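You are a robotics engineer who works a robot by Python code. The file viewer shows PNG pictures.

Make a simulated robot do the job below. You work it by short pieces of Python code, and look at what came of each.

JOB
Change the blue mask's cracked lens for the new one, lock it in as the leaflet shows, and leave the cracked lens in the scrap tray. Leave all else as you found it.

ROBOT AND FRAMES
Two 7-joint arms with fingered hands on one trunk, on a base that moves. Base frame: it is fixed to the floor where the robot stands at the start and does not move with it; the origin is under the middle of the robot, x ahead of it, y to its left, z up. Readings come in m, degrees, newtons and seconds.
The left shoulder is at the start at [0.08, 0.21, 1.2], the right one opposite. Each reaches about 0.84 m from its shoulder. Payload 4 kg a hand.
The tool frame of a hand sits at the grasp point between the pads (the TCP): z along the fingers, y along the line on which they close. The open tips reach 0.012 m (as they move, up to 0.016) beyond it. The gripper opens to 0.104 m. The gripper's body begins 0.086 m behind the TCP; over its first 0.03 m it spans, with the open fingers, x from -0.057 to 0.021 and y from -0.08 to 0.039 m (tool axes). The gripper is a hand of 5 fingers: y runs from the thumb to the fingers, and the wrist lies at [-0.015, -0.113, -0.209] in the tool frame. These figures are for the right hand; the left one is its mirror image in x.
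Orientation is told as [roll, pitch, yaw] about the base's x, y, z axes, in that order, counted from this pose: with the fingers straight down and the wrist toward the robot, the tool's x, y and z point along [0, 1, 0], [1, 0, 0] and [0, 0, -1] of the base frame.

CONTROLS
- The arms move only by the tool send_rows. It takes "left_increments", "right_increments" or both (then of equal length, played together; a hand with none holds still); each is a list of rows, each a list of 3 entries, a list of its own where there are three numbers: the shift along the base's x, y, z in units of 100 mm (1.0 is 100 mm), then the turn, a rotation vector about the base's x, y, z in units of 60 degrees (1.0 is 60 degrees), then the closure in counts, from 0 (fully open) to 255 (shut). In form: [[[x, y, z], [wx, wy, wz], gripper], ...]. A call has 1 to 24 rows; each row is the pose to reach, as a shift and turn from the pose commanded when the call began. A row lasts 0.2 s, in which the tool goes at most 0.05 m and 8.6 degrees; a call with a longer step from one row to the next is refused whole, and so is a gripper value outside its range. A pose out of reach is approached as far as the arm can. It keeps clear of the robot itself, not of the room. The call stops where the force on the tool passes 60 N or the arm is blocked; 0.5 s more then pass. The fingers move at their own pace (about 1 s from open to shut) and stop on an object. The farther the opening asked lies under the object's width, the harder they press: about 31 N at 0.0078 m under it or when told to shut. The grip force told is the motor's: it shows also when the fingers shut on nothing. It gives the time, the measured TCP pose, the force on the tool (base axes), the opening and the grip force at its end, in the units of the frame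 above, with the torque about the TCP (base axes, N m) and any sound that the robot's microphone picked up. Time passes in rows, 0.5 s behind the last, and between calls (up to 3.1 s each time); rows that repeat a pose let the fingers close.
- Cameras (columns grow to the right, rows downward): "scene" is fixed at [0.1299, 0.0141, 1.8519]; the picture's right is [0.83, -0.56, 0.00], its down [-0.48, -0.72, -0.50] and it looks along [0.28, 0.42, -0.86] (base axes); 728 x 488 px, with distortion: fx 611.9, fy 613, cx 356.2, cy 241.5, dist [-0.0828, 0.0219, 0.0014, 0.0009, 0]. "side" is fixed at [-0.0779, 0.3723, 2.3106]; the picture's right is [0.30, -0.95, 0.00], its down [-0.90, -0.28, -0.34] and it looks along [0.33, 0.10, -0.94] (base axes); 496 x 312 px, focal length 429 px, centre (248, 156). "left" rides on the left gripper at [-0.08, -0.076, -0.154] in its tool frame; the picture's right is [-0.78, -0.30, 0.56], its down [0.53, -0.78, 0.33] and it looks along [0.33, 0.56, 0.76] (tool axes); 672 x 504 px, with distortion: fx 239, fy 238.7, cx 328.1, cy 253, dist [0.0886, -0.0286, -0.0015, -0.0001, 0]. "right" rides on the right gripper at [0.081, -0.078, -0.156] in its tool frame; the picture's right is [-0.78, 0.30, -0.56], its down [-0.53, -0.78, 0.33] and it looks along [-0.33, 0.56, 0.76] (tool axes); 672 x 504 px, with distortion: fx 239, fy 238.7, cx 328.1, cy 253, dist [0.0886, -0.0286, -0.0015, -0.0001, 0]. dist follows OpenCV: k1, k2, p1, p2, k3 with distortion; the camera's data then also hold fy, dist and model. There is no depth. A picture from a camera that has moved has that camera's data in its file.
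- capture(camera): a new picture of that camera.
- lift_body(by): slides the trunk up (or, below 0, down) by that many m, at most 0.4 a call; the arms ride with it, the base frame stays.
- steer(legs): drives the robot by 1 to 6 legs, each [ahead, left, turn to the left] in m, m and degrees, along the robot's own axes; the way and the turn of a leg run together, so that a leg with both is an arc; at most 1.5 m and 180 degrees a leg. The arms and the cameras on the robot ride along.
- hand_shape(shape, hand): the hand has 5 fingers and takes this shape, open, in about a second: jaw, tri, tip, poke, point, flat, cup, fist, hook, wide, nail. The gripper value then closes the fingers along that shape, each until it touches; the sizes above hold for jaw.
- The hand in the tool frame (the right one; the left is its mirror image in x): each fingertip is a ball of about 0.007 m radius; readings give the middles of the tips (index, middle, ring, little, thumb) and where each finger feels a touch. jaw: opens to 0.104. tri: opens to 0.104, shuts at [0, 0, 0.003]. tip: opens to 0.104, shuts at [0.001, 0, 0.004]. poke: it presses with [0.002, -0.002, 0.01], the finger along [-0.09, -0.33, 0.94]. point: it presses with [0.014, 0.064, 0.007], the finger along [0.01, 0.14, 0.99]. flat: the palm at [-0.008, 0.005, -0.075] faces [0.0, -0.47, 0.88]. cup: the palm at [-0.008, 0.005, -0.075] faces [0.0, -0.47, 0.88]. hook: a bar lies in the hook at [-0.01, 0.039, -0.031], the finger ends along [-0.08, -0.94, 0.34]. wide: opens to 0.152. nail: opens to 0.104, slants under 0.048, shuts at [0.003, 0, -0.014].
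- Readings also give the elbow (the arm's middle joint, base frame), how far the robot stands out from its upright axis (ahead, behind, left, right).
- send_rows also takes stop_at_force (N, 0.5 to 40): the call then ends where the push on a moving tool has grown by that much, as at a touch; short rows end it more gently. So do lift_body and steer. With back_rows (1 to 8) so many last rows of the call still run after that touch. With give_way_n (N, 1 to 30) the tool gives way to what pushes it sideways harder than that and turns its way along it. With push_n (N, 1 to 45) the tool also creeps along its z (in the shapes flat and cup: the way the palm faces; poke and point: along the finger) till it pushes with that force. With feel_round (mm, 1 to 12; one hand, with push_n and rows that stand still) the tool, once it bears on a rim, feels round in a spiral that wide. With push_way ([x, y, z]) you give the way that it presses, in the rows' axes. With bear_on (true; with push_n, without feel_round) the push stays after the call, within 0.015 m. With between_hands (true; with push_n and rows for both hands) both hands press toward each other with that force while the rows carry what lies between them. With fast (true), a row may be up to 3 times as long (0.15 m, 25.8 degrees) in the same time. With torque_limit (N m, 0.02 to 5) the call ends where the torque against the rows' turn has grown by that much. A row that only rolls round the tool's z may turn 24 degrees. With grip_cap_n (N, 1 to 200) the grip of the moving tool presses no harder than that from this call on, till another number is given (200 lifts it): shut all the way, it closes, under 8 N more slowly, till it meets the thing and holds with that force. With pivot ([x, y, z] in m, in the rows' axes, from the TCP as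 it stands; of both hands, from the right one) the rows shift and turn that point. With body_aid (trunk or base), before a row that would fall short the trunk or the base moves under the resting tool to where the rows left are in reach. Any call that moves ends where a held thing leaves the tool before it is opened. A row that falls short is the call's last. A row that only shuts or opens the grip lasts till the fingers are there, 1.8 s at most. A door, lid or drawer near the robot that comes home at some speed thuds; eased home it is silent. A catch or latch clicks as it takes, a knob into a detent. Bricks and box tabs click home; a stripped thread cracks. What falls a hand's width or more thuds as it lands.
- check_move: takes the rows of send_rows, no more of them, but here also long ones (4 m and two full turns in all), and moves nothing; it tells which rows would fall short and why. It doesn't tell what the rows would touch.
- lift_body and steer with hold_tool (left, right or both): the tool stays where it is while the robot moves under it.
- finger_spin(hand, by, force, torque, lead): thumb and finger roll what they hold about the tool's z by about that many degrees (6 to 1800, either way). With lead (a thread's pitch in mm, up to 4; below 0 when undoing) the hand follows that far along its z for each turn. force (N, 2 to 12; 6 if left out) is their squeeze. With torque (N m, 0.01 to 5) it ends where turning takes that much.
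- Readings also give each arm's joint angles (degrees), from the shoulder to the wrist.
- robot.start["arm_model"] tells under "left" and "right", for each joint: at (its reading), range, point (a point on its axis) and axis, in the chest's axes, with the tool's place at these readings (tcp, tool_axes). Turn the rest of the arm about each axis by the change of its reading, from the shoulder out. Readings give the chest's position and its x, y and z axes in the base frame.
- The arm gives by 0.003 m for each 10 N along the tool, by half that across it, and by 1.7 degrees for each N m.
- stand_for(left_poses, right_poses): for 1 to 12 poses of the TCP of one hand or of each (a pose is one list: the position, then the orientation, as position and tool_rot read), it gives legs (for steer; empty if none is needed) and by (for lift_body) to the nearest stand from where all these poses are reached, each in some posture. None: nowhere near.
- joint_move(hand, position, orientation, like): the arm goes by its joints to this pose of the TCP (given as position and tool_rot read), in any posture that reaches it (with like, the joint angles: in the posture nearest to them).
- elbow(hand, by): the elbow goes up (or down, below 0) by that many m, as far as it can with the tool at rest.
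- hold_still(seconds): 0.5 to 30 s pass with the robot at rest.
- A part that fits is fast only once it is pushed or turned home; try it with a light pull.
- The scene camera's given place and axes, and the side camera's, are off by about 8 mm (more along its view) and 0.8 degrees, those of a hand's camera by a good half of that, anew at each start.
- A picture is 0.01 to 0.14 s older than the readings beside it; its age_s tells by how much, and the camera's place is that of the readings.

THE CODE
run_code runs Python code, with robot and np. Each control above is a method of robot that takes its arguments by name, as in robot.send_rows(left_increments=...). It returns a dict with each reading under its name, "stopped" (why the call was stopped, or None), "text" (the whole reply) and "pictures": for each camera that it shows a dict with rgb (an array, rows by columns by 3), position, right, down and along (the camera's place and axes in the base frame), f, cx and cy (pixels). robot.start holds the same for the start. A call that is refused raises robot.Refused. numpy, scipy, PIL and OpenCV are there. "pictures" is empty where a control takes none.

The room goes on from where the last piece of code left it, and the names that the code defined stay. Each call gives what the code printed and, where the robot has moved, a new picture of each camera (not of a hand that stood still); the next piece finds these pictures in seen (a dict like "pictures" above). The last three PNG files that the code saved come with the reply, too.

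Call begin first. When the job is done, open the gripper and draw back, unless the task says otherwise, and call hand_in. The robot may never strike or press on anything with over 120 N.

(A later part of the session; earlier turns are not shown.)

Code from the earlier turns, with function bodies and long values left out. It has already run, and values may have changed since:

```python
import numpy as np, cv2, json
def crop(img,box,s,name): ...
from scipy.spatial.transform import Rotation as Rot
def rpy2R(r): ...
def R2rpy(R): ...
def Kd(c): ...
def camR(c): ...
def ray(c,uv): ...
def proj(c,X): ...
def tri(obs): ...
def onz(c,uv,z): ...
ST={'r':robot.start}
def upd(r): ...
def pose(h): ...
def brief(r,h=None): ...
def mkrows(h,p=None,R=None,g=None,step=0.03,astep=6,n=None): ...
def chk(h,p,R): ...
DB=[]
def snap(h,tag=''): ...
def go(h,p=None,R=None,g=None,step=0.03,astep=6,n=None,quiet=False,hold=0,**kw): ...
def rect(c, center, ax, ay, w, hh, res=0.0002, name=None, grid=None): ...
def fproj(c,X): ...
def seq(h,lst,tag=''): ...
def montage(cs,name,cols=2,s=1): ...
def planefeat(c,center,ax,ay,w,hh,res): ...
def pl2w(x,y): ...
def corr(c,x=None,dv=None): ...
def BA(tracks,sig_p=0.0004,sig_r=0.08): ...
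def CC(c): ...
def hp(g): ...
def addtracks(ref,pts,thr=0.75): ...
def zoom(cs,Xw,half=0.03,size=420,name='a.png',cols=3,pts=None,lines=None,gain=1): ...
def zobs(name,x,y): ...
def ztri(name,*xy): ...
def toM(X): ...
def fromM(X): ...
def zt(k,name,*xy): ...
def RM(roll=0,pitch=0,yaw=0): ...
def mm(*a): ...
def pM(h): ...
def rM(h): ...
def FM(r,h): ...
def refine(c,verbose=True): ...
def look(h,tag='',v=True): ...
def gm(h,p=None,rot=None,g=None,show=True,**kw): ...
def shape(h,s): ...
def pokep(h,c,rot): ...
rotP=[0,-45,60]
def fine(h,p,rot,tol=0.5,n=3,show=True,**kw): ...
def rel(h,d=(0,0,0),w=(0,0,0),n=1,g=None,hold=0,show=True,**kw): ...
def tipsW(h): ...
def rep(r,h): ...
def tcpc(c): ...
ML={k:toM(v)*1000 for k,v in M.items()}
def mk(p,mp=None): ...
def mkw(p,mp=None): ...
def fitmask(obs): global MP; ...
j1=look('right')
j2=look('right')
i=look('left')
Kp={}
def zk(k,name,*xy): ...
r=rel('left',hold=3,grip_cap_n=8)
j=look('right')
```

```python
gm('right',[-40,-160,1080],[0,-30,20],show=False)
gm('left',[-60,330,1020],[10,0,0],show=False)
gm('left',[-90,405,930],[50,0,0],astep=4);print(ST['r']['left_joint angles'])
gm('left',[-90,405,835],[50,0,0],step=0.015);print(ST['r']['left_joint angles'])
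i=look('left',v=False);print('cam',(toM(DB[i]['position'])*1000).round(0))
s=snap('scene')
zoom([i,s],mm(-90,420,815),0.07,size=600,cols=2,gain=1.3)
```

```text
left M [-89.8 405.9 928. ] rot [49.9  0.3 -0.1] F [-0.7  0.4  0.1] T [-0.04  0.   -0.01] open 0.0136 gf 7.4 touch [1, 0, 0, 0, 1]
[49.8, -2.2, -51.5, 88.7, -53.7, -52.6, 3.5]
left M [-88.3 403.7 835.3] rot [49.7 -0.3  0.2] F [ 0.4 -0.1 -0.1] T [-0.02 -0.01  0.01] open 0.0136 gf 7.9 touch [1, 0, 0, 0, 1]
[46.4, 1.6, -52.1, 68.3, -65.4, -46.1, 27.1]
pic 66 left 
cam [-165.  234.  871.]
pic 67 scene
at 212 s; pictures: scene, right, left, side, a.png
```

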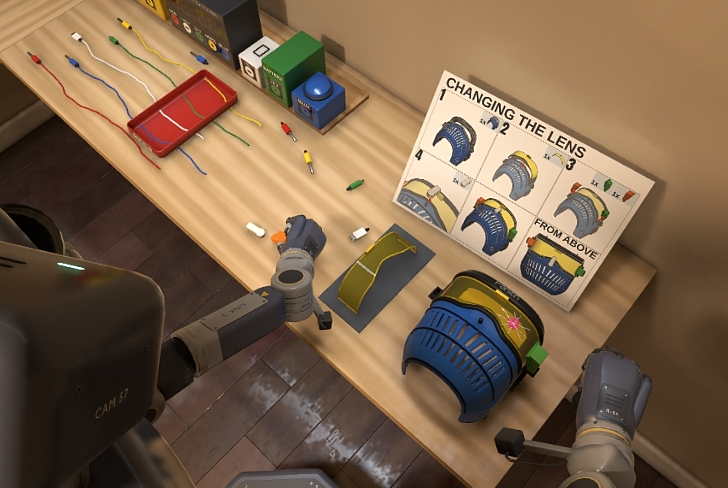

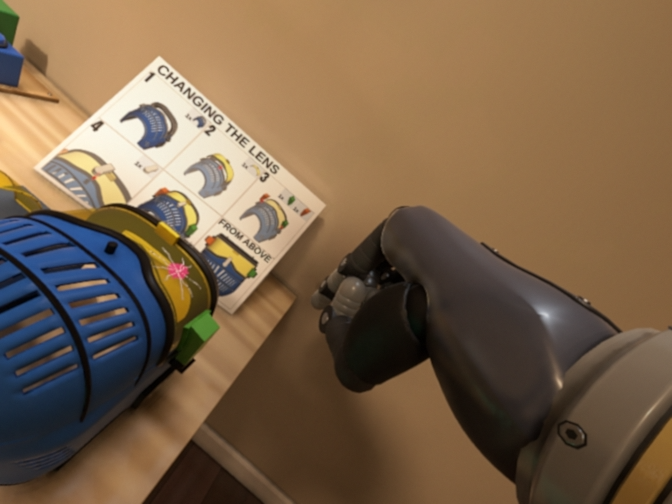

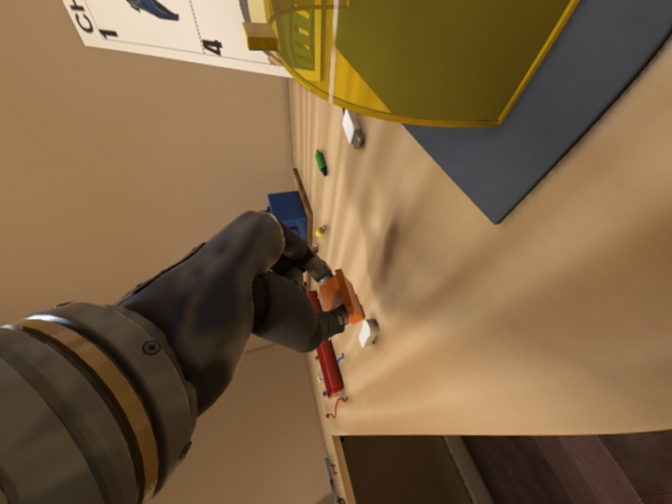

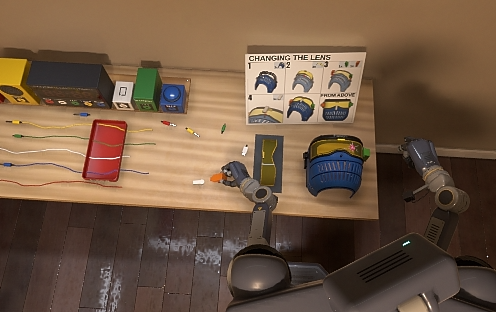

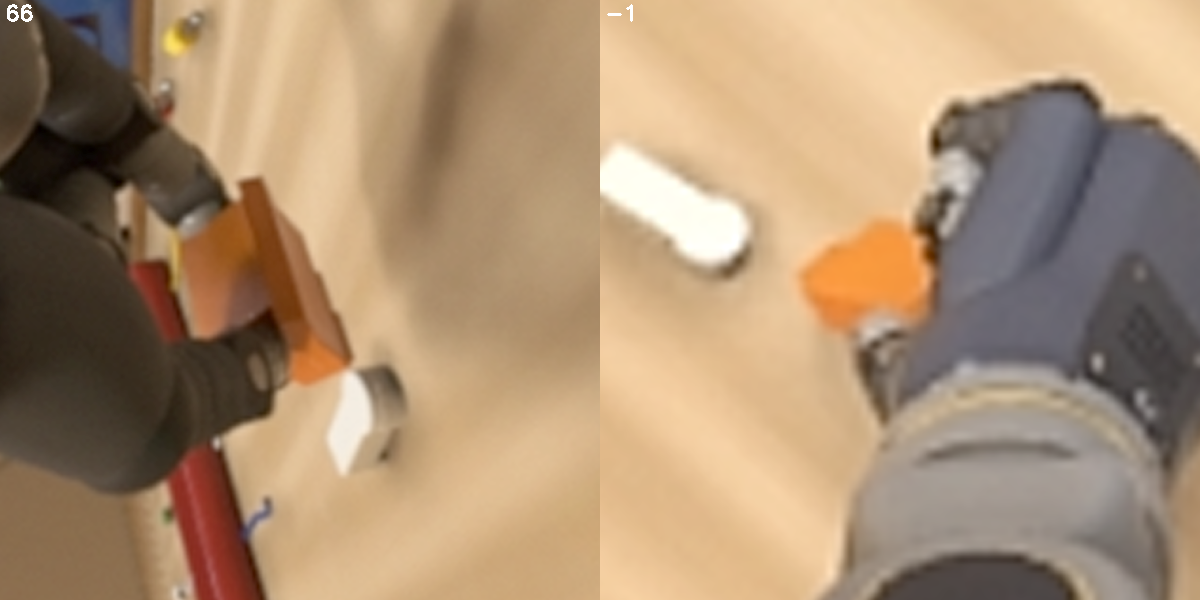

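```python
gm('left',[-90,395,823],[50,0,0],step=0.008)
ii=[]
r=rel('left',[0,-4,-8],n=6,hold=2,stop_at_force=5);ii.append(look('left',v=False))
if not r['stopped']:
    r=rel('left',[0,-4,-8],n=6,hold=2,stop_at_force=5);ii.append(look('left',v=False))
if not r['stopped']:
    r=rel('left',[0,-2,-7],n=7,hold=2,stop_at_force=4);ii.append(look('left',v=False))
zoom(ii,mm(-90,395,800),0.05,size=500,cols=3,gain=1.3)
```

```text
left M [-90.4 398.  822.9] rot [50.3  0.2  0.1] F [-0.7  0.2 -0.3] T [ 0.04  0.01 -0.01] open 0.0136 gf 8.5 touch [1, 0, 0, 0, 1]
left M [-91.5 390.8 816.7] rot [50.2  0.2  0.2] F [-0.2 -0.2 -0.4] T [-0.    0.03  0.02] open 0.0138 gf 8.1 touch [1, 0, 0, 0, 1]
pic 68 left 
code5:8: RuntimeWarning: overflow encountered in cast
  uv=fproj(c,pts).reshape(ny,nx,2).astype(np.float32)
left M [-91.2 386.9 808.4] rot [50.3  0.2  0.2] F [-0.1  0.1  0.4] T [ 0.02 -0.    0.  ] open 0.0123 gf 8.0 touch [1, 0, 0, 0, 1]
pic 69 left 
left M [-91.5 384.4 802.2] rot [50.3  0.2  0.2] F [-0.5  0.2  1.1] T [0.03 0.   0.02] open 0.0123 gf 7.8 touch [1, 0, 0, 0, 1]
pic 70 left
at 219 s; pictures: scene, left, side, a.png
```

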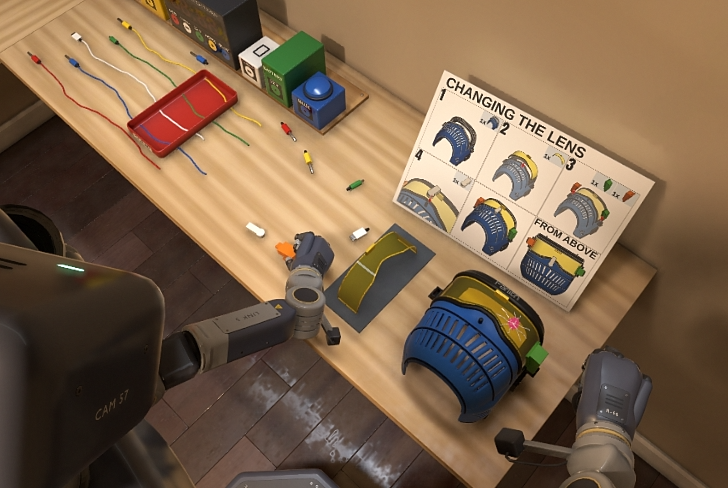

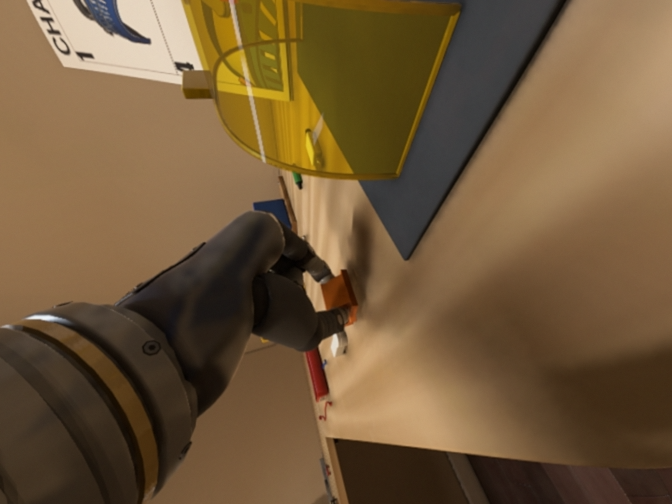

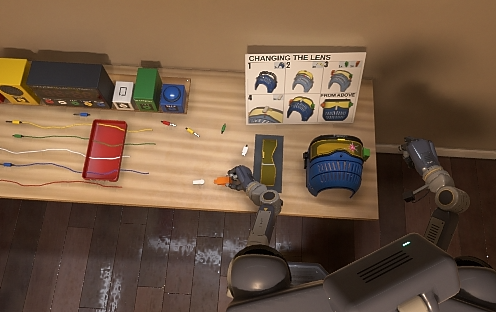

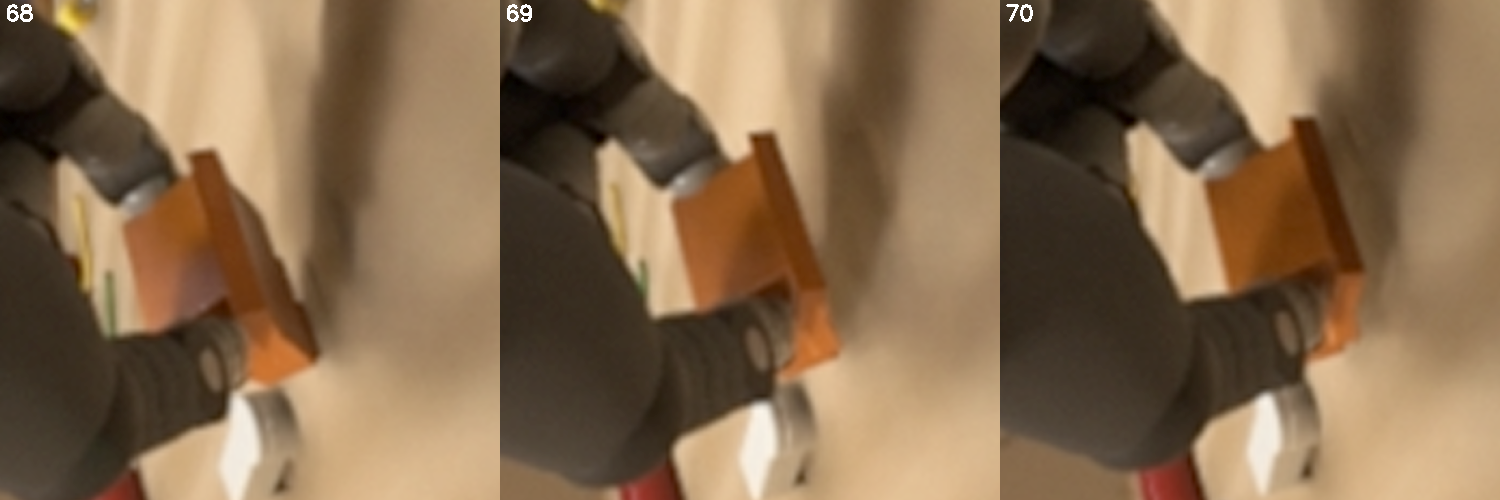

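```python
r=rel('left',[0,0,-5],n=8,hold=1,stop_at_force=2.5);ii=[look('left',v=False)]
r=rel('left',g=150,hold=4);ii.append(look('left',v=False))
r=rel('left',[0,-8,30],n=5);ii.append(look('left',v=False))
gm('left',[-90,400,900],[10,0,0]);ii.append(look('left',v=False))
zoom(ii,mm(-90,400,795),0.05,size=450,cols=4,gain=1.3)
```

```text
left M [-92.5 386.2 800.6] rot [50.3  0.2  0.2] F [0.7 0.6 1.3] T [ 0.02 -0.03 -0.03] open 0.0123 gf 7.9 touch [1, 0, 0, 0, 1]
  STOPPED stopped in row 6 (left hand): the force on the tool changed by as much as was asked; the commanded pose now li
pic 71 left 
left M [-92.5 386.5 800.1] rot [50.2  0.2  0.2] F [0.  0.  0.4] T [ 0.03  0.   -0.02] open 0.0438 gf 0.0 touch None
pic 72 left 
left M [-91.3 378.  829.1] rot [50.2  0.3  0.2] F [-0.2  0.  -0.3] T [ 0.01 -0.03 -0.04] open 0.0438 gf 0.0 touch None
pic 73 left 
left M [-89.6 399.9 898.8] rot [10.2 -0.2  0.1] F [-0.9  0.2 -0.3] T [-0.03  0.04  0.04] open 0.0438 gf 0.1 touch None
pic 74 left
at 226 s; pictures: scene, left, side, a.png
```

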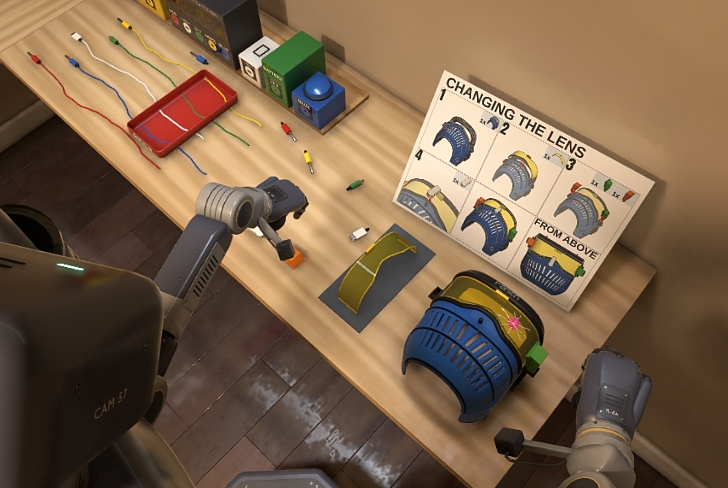

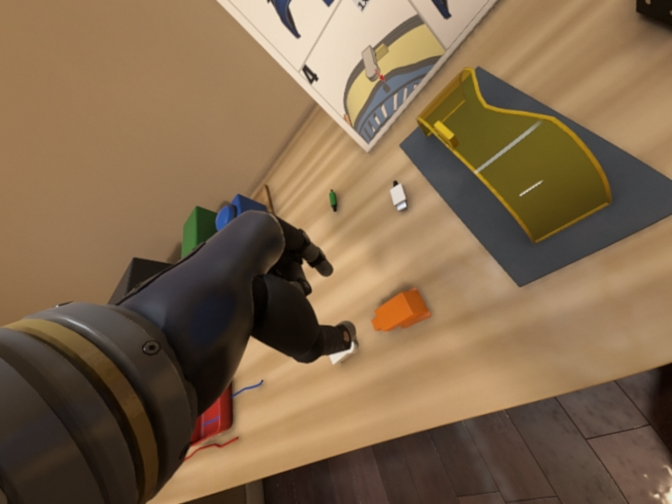

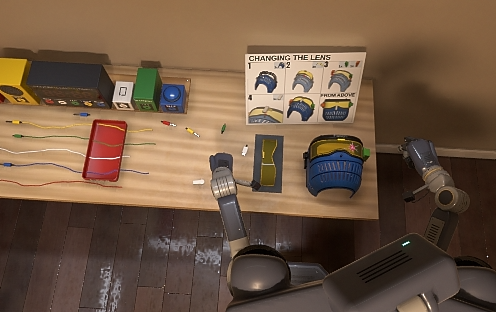

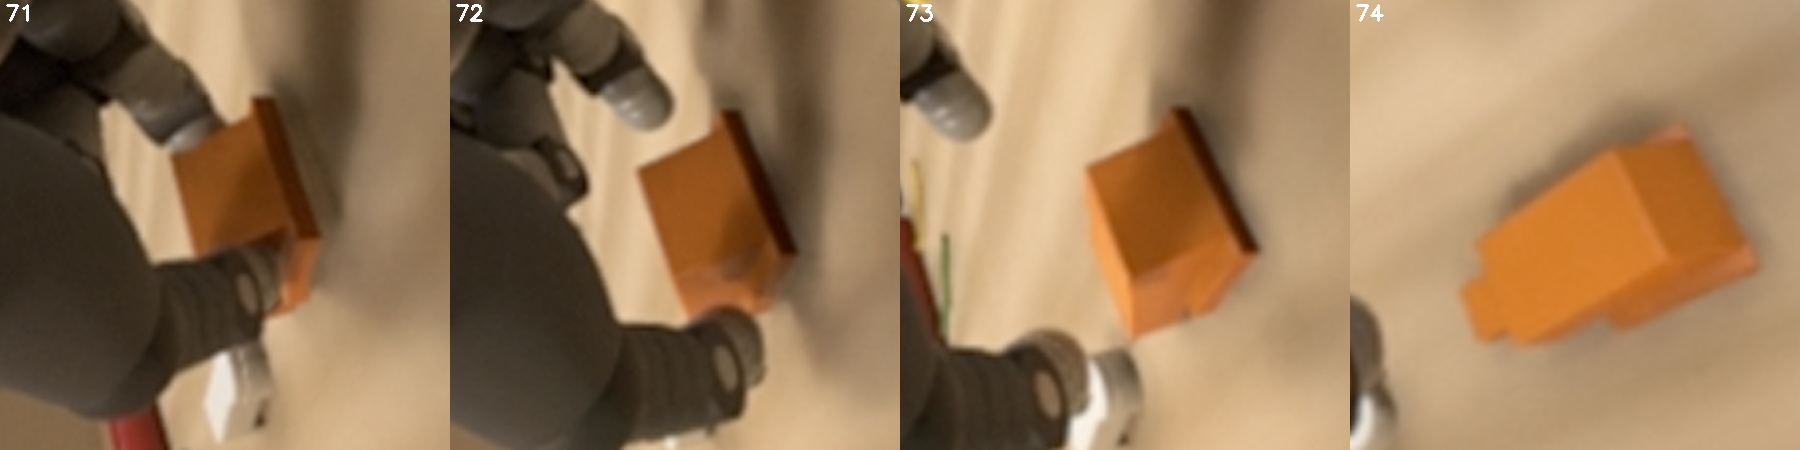

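```python
gm('left',[-30,280,980],[0,0,0],show=False)
shape('left','poke')
gm('left',[45,200,925],[0,0,-4],show=False,hold=2);a1=look('left')
gm('left',[40,200,930],[-15,10,-25],show=False,hold=2);a2=look('left')
gm('left',[20,200,930],[0,-35,-10],show=False,hold=2);a3=look('left')
gm('left',[0,180,930],[-40,0,0],show=False,hold=2);a4=look('left');print(ST['r']['left_joint angles'])
shape('right','tri')
gm('right',[0,-170,960],[45,0,0],g=150,hold=2);b1=look('right');print(ST['r']['right_joint angles'])
zoom([a1,a2,a3,a4],mkw([0,102,882]),0.025,size=600,cols=2,gain=2.2,name='a.png')
zoom([b1,a2],mkw([0,-100,905]),0.04,size=600,cols=2,gain=1.5,name='b.png',pts=[mkw(ML[k]) for k in ML if k[0]=='g'])
```

```text
pic 75 left 
refine n 63 px before 0.94580849121411 shift M mm [-1.3 -0.6 -0.4] deg [-0.03 -0.07 -0.03]
pic 76 left 
refine n 60 px before 0.3891189581320498 shift M mm [-0.8  0.8  0.5] deg [-0.02 -0.03  0.02]
pic 77 left 
refine n 70 px before 0.19450422516242644 shift M mm [0.  0.5 0.2] deg [0.05 0.03 0.04]
pic 78 left 
refine n 76 px before 0.5583902025843062 shift M mm [-0.9 -0.8 -0.4] deg [-0.02  0.02 -0.01]
[38.6, 20.2, -43.2, 71.5, 54.2, -49.2, -1.3]
right M [  -0.2 -169.8  959.9] rot [44.9  0.1 -0.2] F [-0.1  0.4 -0.1] T [ 0.04  0.02 -0.02] open 0.0425 gf 0.1 touch None
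pic 79 right 
refine n 96 px before 0.19710044113070616 shift M mm [-0.1  1.4  0.7] deg [ 0.01 -0.12  0.11]
[53.4, 27.5, -42.8, 65.9, 70.4, -61.9, -14.0]
at 241 s; pictures: scene, right, left, side, a.png, b.png
```

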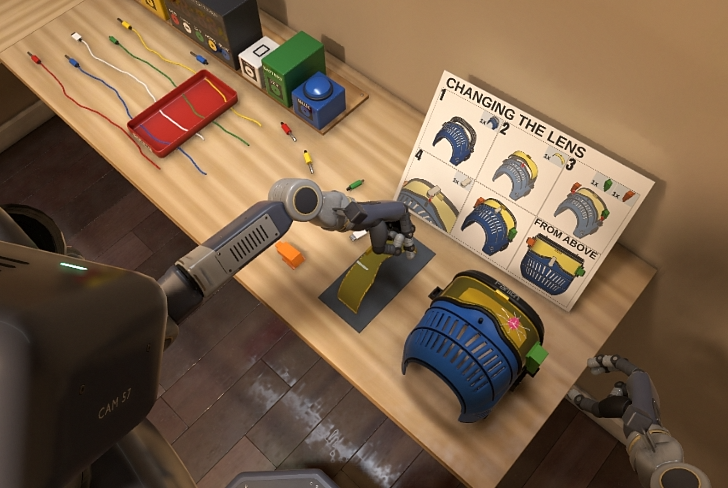

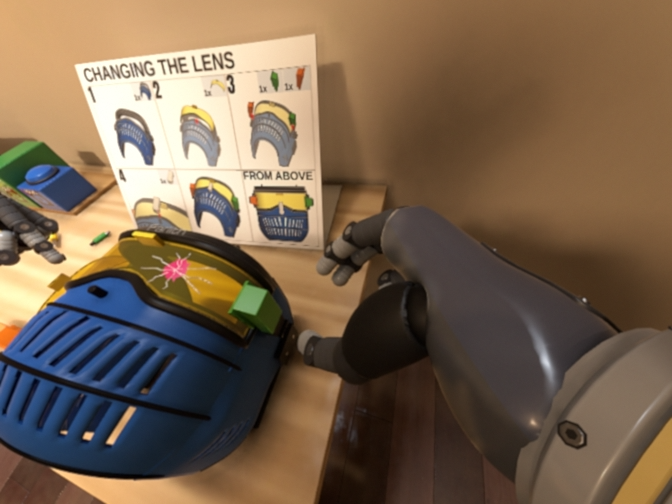

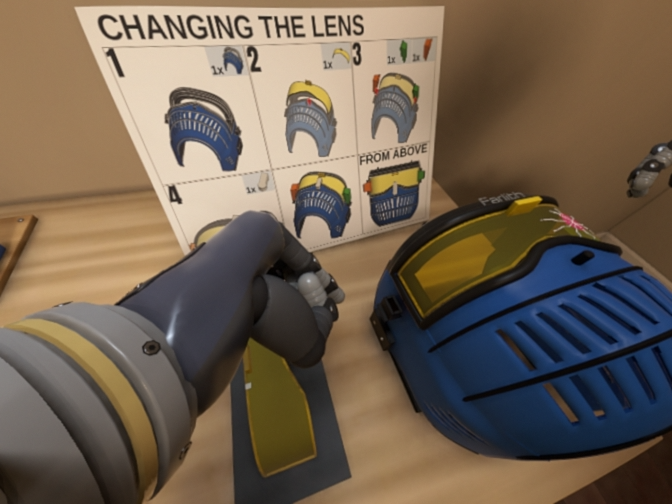

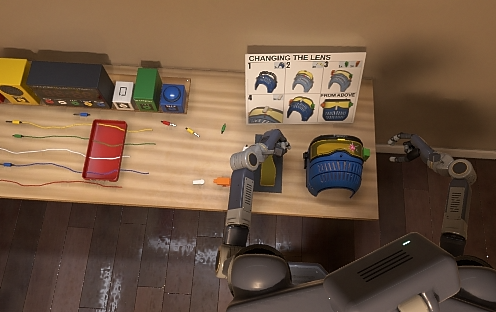

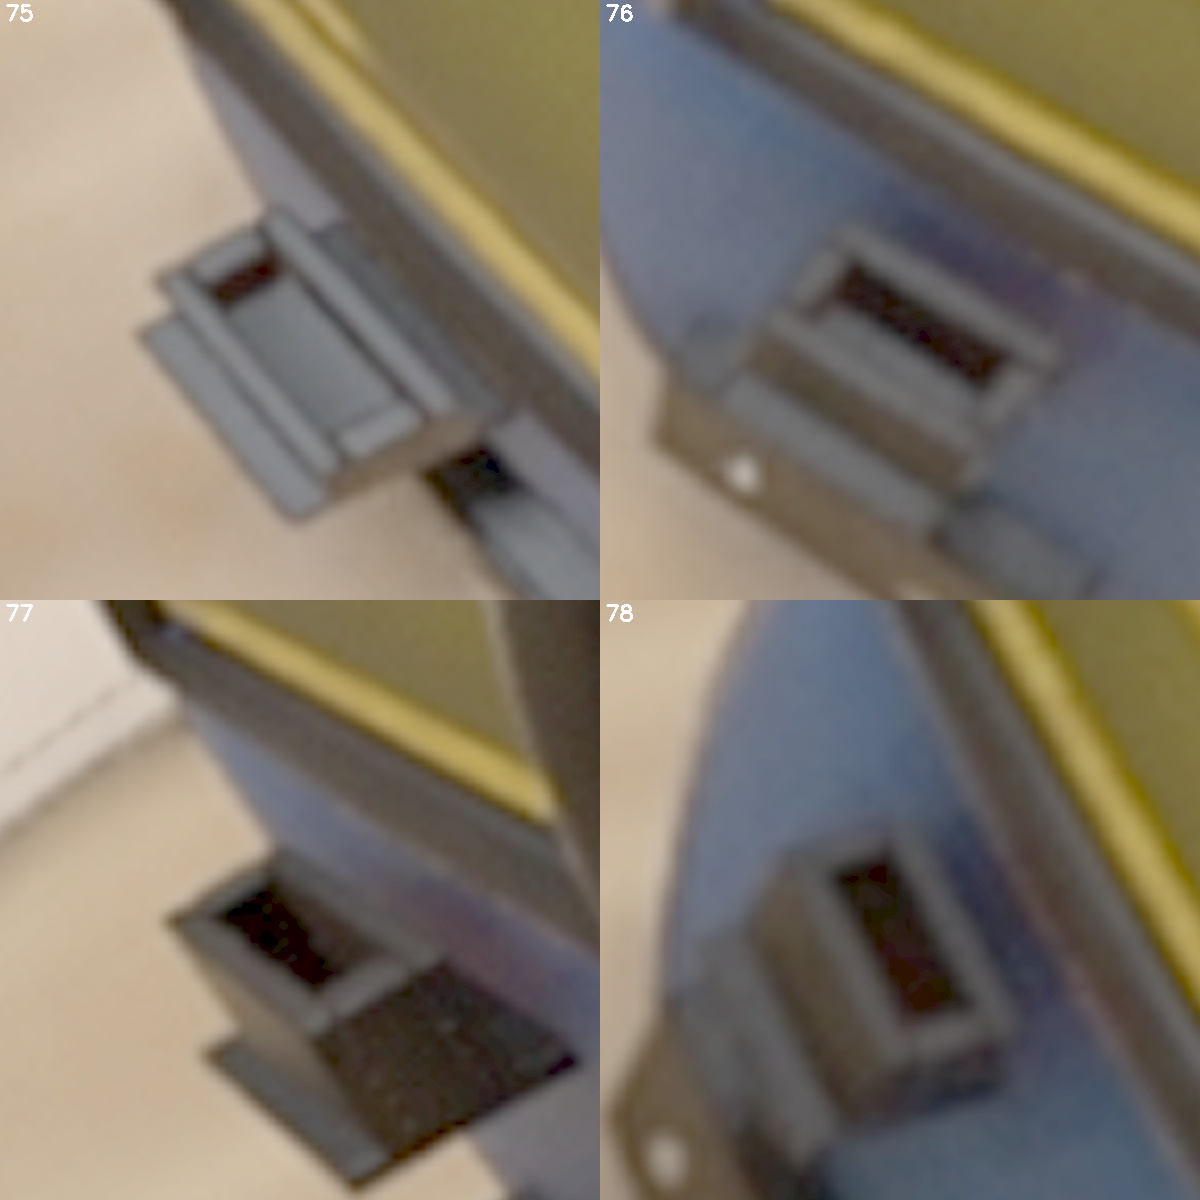

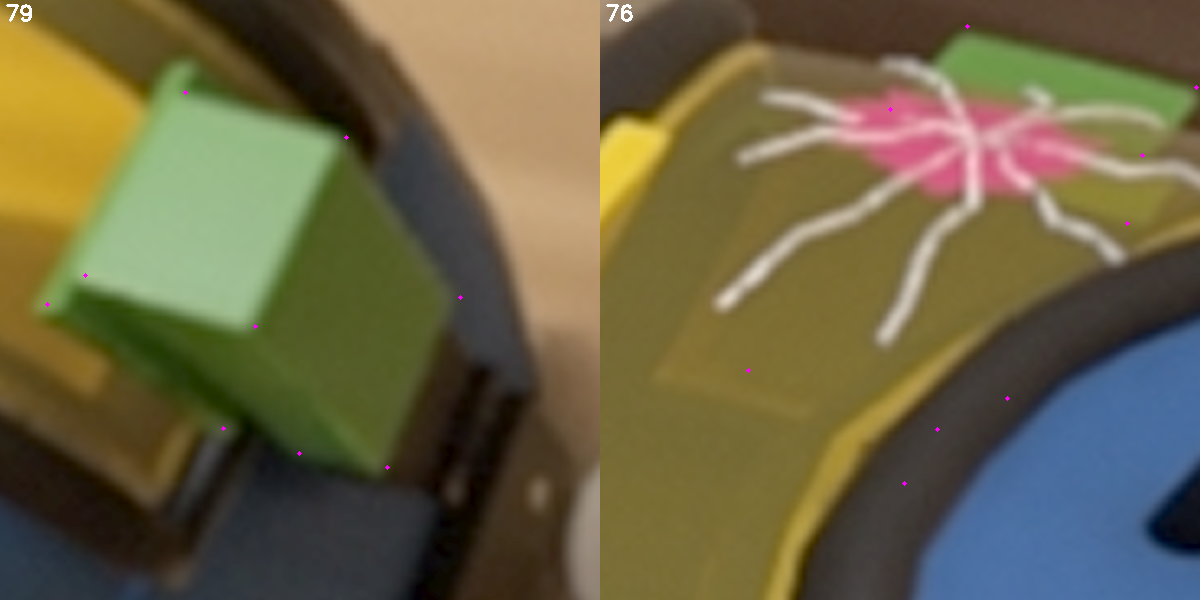

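```python
zk('sOF','a.png',(163,280),(167,917),(768,325),(785,860))
zk('sIF','a.png',(278,207),(280,850),(845,222),(905,818))
zk('sOR','a.png',(322,481),(313,1035),(975,458),(885,1070))
zk('sIR','a.png',(455,410),(445,958),(1065,348),(1018,1032))
zk('hOF','a.png',(213,915),(808,322),(830,872))
zk('hIF','a.png',(272,880),(853,257),(888,851))
zk('hOR','a.png',(320,995),(908,1030))
zk('hIR','a.png',(1015,355),(970,1010))
fitmask([('gOF','b.png',(341,137)),('gOR','b.png',(250,330)),('gIR','b.png',(78,283)),('gIF','b.png',(183,92)),('gBOR','b.png',(380,474)),('gBOF','b.png',(455,297)),('gOF','b.png',(965,33)),('gOR','b.png',(1196,92))])
rotL=[0,-45,-60]
gm('left',pokep('left',[-10,170,1030],[-20,-20,-30]),[-20,-20,-30],show=False)
gm('left',pokep('left',[0,40,1010],rotL),rotL,show=False)
fine('left',pokep('left',mk([1,-5,979]),rotL),rotL,tol=1.5);print(ST['r']['left_joint angles'])
r=rel('left',[0,0,-16],n=14,stop_at_force=4)
gm('right',mk([0,-140,935]),[62,0,0],g=160);print(ST['r']['right_joint angles'])
i=look('right')
zoom([i],mkw([0,-110,910]),0.05,size=700,cols=1,gain=1.5,pts=np.r_[[mkw(ML[k]) for k in ML if k[0]=='g'],tipsW('right')[[0,1,4]]])
```

```text
sOF [  6.6 114.8 881.7] 0.5
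sIF [  7.4 103.3 881.2] 0.4
sOR [-12.8 114.7 881.2] 0.3
sIR [-12.6 103.  881.3] 0.6
hOF [  4.1 112.3 881.8] 0.4
hIF [  5.  105.9 881.1] 0.4
hOR [-10.4 111.9 882.1] 0.1
hIR [ -9.7 105.  880.2] 0.2
mask pose [-1.4   5.49  0.34] res [-0.1  0.3 -0.1 -0.2  0.1 -0.7 -0.6  0.3  0.3 -0.6  0.   0.2  0.3 -0.2  0.1 -0.1]
left M [ -0.6   6.1 986.1] rot [  0.2 -44.7 -60. ] F [-0.2  0.3  0. ] T [-0.02 -0.01 -0.02] open 0.0 gf 0.0 touch None
[17.5, 22.4, -41.7, 63.1, 103.6, -40.2, -95.4]
left M [ -0.8   6.3 977. ] rot [  0.1 -44.8 -60. ] F [-1.1  0.6  1.2] T [-0.04  0.    0.02] open 0.0 gf 0.1 touch [1, 0, 0, 0, 0]
  STOPPED stopped in row 12 (left hand): the force on the tool changed by as much as was asked; the commanded pose now l
right M [  -0.4 -136.5  933.3] rot [62.   0.3 -0.2] F [-0.1  0.5  0.4] T [0.   0.   0.01] open 0.0363 gf 0.1 touch None
[45.5, 27.5, -36.2, 48.5, 90.6, -62.5, -27.2]
pic 80 right 
refine n 87 px before 0.48957201304857456 shift M mm [-0.5 -0.5  0.5] deg [ 0.1  -0.13  0.04]
at 251 s; pictures: scene, right, left, side, a.png
```

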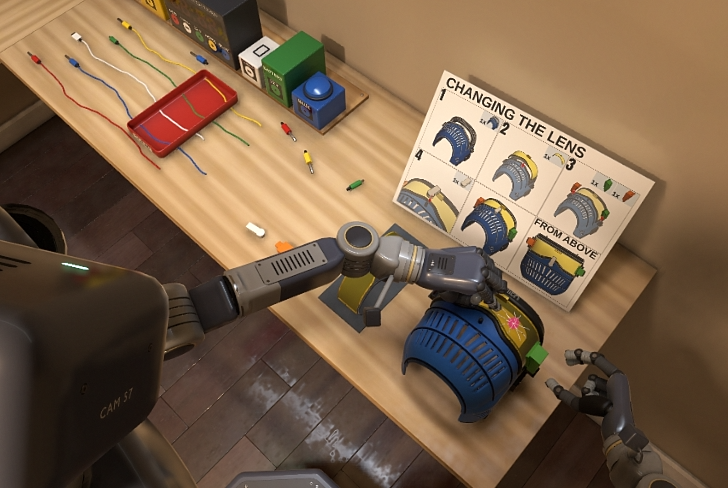

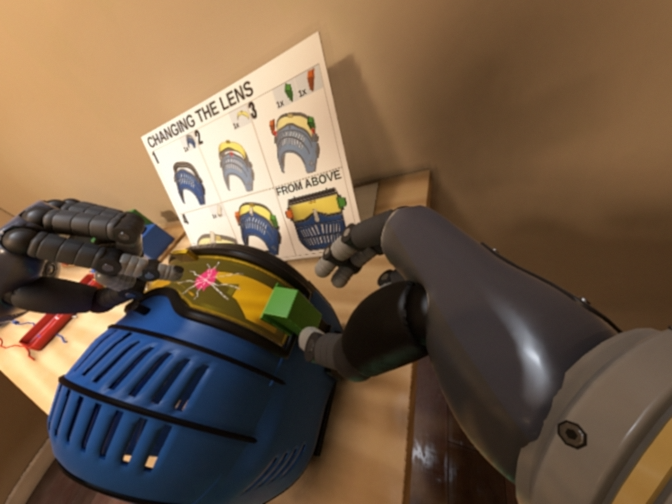

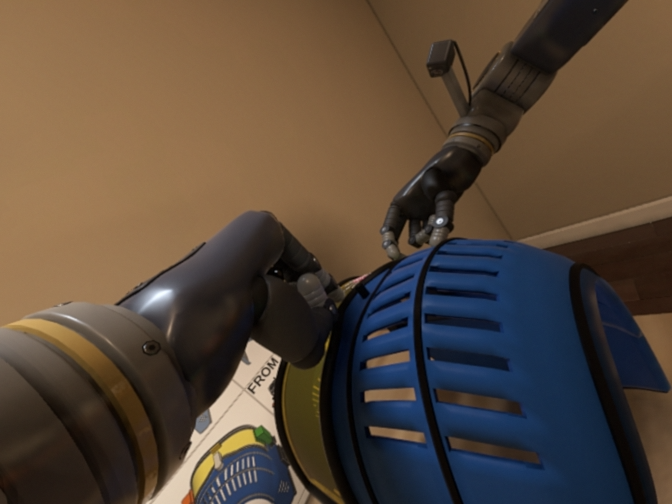

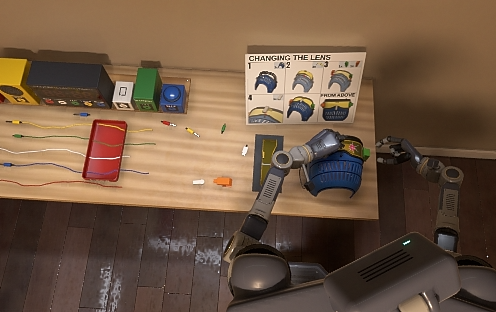

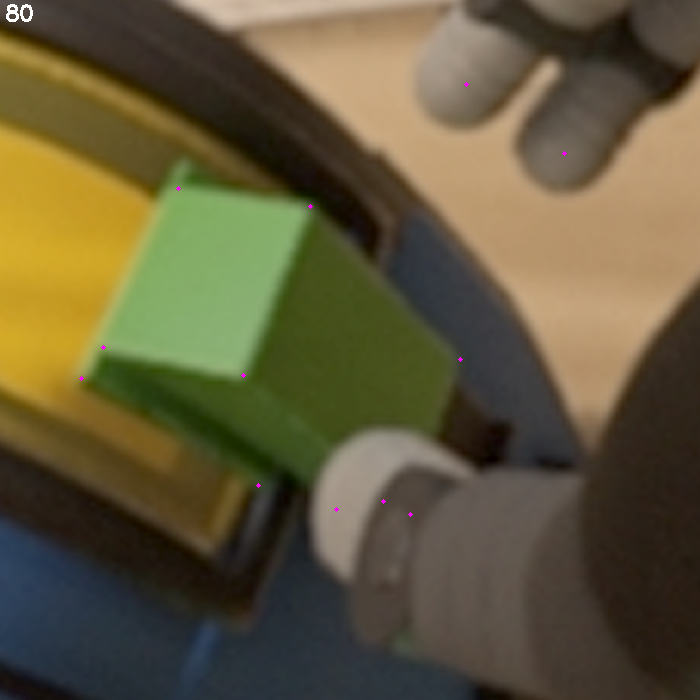

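```python
MP=np.array([-1.8,5.5,0.5])
for k in ['sOF','sIF','sOR','sIR']:
    q=Kp[k]-[MP[0],MP[1],0];ML[k]=q@Rot.from_euler('z',MP[2],degrees=True).as_matrix();print(k,ML[k].round(1))
r=rel('left',[0,0,-3],n=3,hold=2)
fine('right',mk([0,-128,924]),[70,0,0.5],tol=1.2)
r=gm('right',mk([0,-105.8,916.2]),[70,0,0.5],step=0.003,stop_at_force=3)
if not r['stopped']:
    i0=look('right')
    r=rel('right',g=255,hold=3,grip_cap_n=20)
    print((toM(tipsW('right'))*1000).round(1)[[0,1,4]],r['right_fingertips'])
    igg=look('right')
    zoom([i0,igg],mkw([0,-105,910]),0.045,size=600,cols=2,gain=1.5,pts=np.r_[[mkw(ML[k]) for k in ML if k[0]=='g']])
```

```text
sOF [  9.3 109.2 881.7]
sIF [ 10.1  97.7 881.2]
sOR [-10.1 109.3 881.2]
sIR [ -9.9  97.5 881.3]
left M [ -1.5   4.7 976. ] rot [  0. -45. -60.] F [ 0.4 -0.7  7.2] T [0.   0.04 0.03] open 0.0 gf 0.1 touch [1, 0, 0, 0, 1]
right M [  -0.8 -122.2  924. ] rot [69.9 -0.1  0.8] F [-0.  -0.4 -0.6] T [ 0.03 -0.02  0.02] open 0.0365 gf 0.0 touch None
right M [  -2.5 -101.   916.7] rot [70.1 -0.1  0.2] F [0.  0.2 0.3] T [-0.03  0.01  0.  ] open 0.0365 gf 0.0 touch None
pic 81 right 
refine n 81 px before 0.48414917078805875 shift M mm [-0.6 -0.1 -0.1] deg [ 0.06 -0.08  0.08]
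right M [   0.7 -100.9  916.4] rot [70.1 -0.1  0.2] F [ 1.8  0.3 -0.1] T [ 0.04 -0.04  0.01] open 0.0197 gf 20.0 touch [1, 1, 0, 0, 1]
[[  16.8  -93.8  923.7]
 [  19.1 -100.5  906.9]
 [ -17.7  -97.7  915.5]] [[0.0093, 0.0162, 0.0042], [-0.0088, 0.0184, 0.0036], [-0.0247, -0.0057, -0.0632], [-0.0359, -0.007, -0.0686], [0.0003, -0.0183, 0.0034]]
pic 82 right 
refine n 81 px before 0.4190740922690298 shift M mm [-0.5 -0.1  0.1] deg [ 0.07 -0.09  0.08]
at 259 s; pictures: scene, right, side, a.png
```

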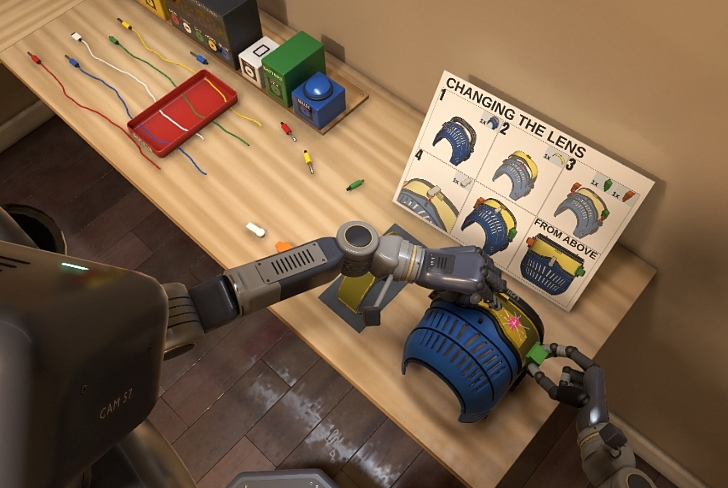

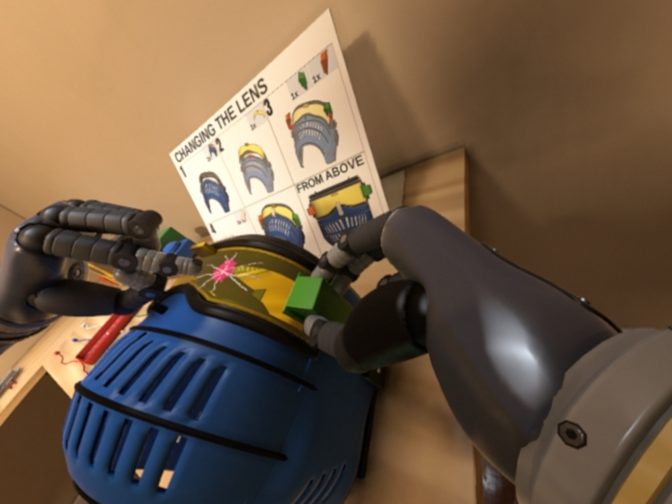

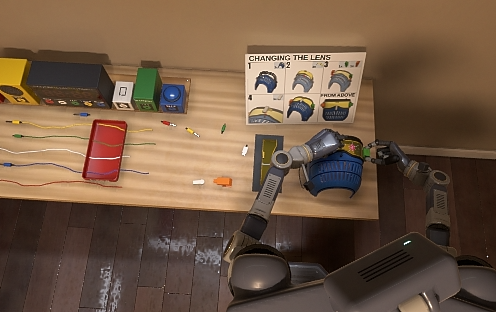

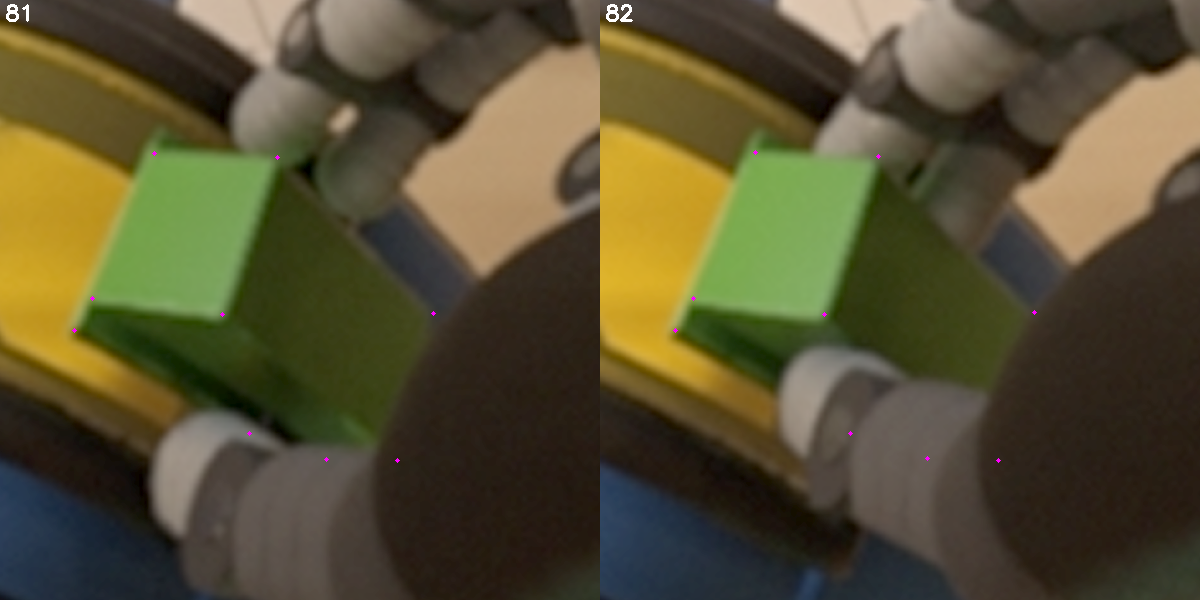

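```python
gk_seat=tcpc(igg)
r=rel('left',[0,0,-3],n=3,hold=2)
for k in range(8):
    r=rel('right',[0,0,1.2],hold=2);fl=FM(r,'left');print('   left F',fl)
    if 'heard' in r or FM(r,'right')[2]<-17: break
    if fl[2]<22:
        r=rel('left',[0,0,-1.2],hold=2,show=False)
        if 'heard' in r: rep(r,'right');break
i=look('right')
zoom([igg,i],mkw([0,-105,910]),0.045,size=600,cols=2,gain=1.5,pts=np.r_[[mkw(ML[k]) for k in ML if k[0]=='g']])
```

```text
left M [  0.8   5.8 975.9] rot [ -0.1 -44.8 -60. ] F [ 0.8  0.7 11.6] T [ 0.23  0.2  -0.05] open 0.0 gf 0.0 touch [1, 0, 0, 0, 1]
right M [   0.4 -101.1  916.4] rot [70.   0.   0.2] F [ 3.   0.6 -1.3] T [-0.03  0.04  0.  ] open 0.0194 gf 20.6 touch [1, 1, 0, 0, 1]
   left F [0.  0.9 9.2]
right M [  -0.8 -101.2  916.4] rot [70.   0.2  0.1] F [ 1.9  0.2 -4.4] T [-0.04  0.05 -0.04] open 0.0191 gf 20.2 touch [1, 1, 0, 0, 1]
   left F [ 2.5  0.6 11. ]
right M [  -2.2 -100.5  917.8] rot [70.   0.1  0.1] F [ 0.7 -0.3 -8.3] T [-0.03  0.07 -0.05] open 0.0185 gf 20.1 touch [1, 1, 0, 0, 1]
   left F [ 0.6  1.8 14. ]
right M [  -2.5 -102.1  921.2] rot [70.  -0.1  0.3] F [ 0.3 -0.2 -0.4] T [ 0.04 -0.02 -0.03] open 0.019 gf 20.1 touch [1, 1, 0, 0, 1]
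   {'heard': 'pop'}
   left F [ 0.8  1.6 14.9]
pic 83 right 
refine n 83 px before 0.575894209868081 shift M mm [-0.  -0.4  0.6] deg [ 0.22 -0.09  0.02]
at 267 s; pictures: scene, right, side, a.png
```

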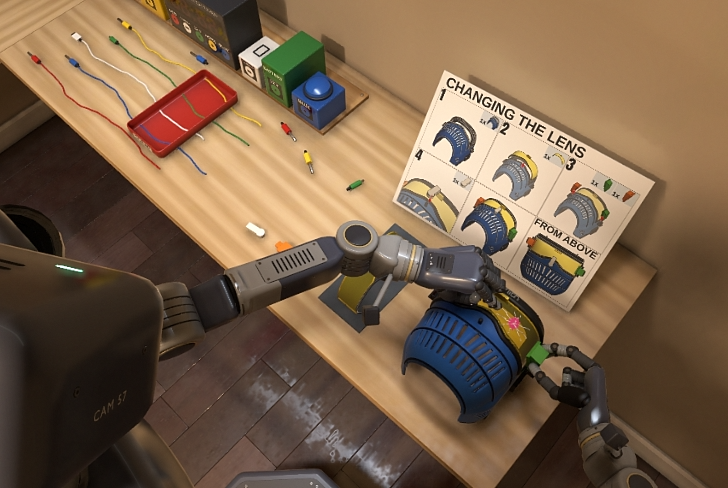

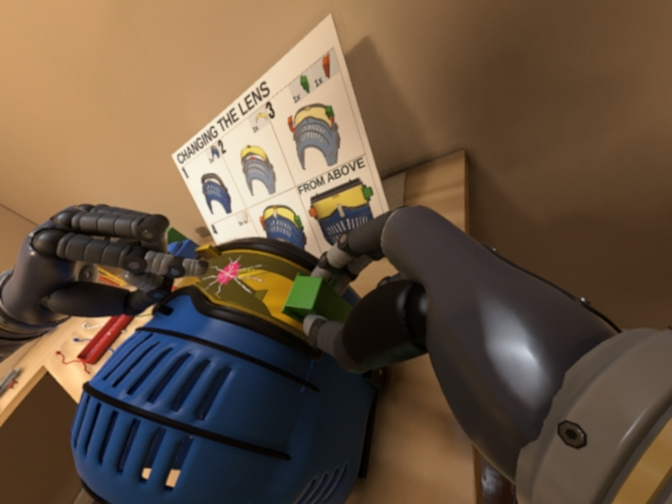

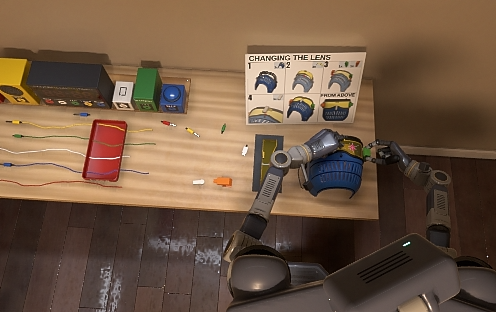

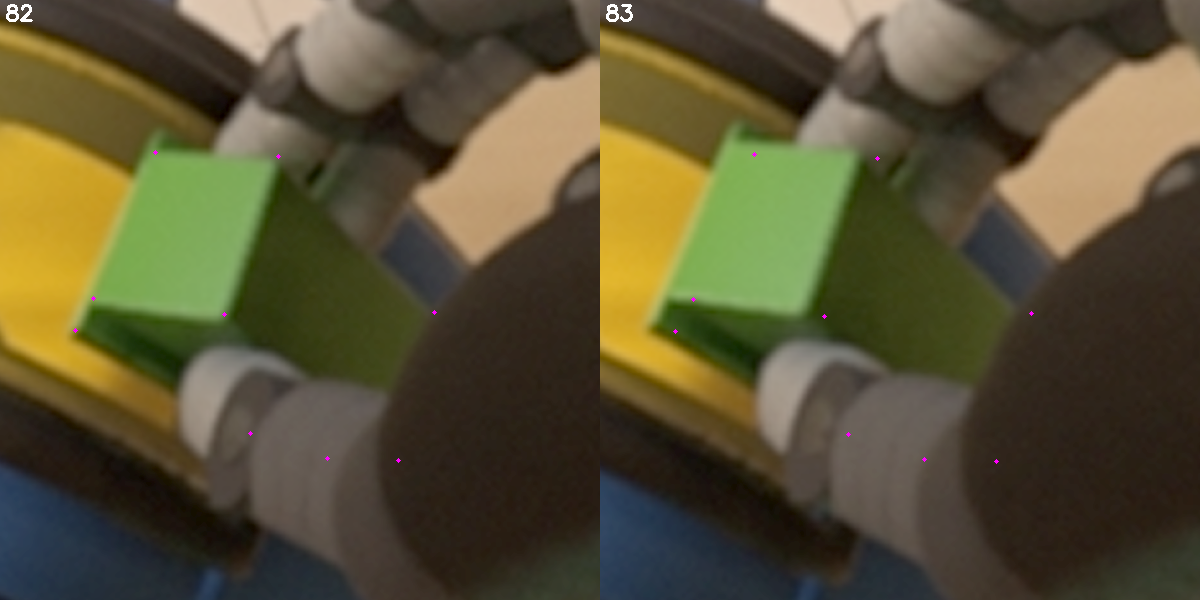

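```python
r=rel('right',[0,0,8],n=6,hold=1,grip_cap_n=10,stop_at_force=6)
r=rel('right',[0,0,12],n=6,hold=1,stop_at_force=6)
if not r['stopped']:
    i=look('right');print(r['right_fingertips'])
    r=rel('left',[0,0,10],n=5)
    r=rel('left',[0,5,25],n=3)
    r=rel('right',[0,-30,10],n=4,hold=2)
    i2=look('right')
    gm('right',[-10,-200,960],[60,0,0],hold=2)
    i3=look('right')
    zoom([i,i2,i3],mkw([0,-105,900]),0.06,size=550,cols=3,gain=1.7)
```

```text
right M [  -1.  -100.2  928.3] rot [70.  -0.1  0.3] F [ 0.4  0.1 -0.6] T [ 0.02 -0.04  0.02] open 0.0194 gf 10.0 touch [1, 1, 0, 0, 1]
right M [  -1.1 -100.5  941.5] rot [70.   0.   0.3] F [-0.2 -0.9 -0.6] T [ 0.02 -0.01 -0.01] open 0.0193 gf 9.6 touch [1, 1, 0, 0, 1]
pic 84 right 
refine n 84 px before 0.24528888968267187 shift M mm [-0.3 -0.7  0.6] deg [ 0.01 -0.11  0.06]
[[0.0096, 0.017, 0.0045], [-0.0088, 0.0176, 0.0043], [-0.0253, -0.004, -0.066], [-0.0372, -0.0054, -0.0706], [-0.0006, -0.0184, 0.0031]]
left M [  0.4   3.9 976.7] rot [  0.1 -44.8 -60.1] F [0.1 0.3 1.2] T [ 0.02  0.   -0.02] open 0.0 gf 0.0 touch [1, 0, 0, 0, 0]
left M [  -0.9   10.7 1002.9] rot [  0.2 -44.8 -60. ] F [-0.8 -0.3  0.4] T [-0.    0.03  0.03] open 0.0 gf 0.1 touch None
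right M [  -0.4 -131.3  951.7] rot [70.   0.   0.3] F [ 0.2 -0.  -0.3] T [-0.05 -0.02  0.02] open 0.0188 gf 9.9 touch [1, 1, 0, 0, 1]
pic 85 right 
refine n 87 px before 0.4431509299212551 shift M mm [-0.4 -0.8  0.8] deg [ 0.15 -0.09  0.06]
right M [ -10.5 -202.   958.4] rot [60.   0.1  0.1] F [-0.4 -0.3 -0.2] T [-0.03 -0.03  0.  ] open 0.0188 gf 9.6 touch [1, 1, 0, 0, 1]
pic 86 right 
refine n 95 px before 0.5790650669313996 shift M mm [ 0.3  0.5 -0.2] deg [ 0.09 -0.12  0.01]
at 276 s; pictures: scene, right, left, side, a.png
```

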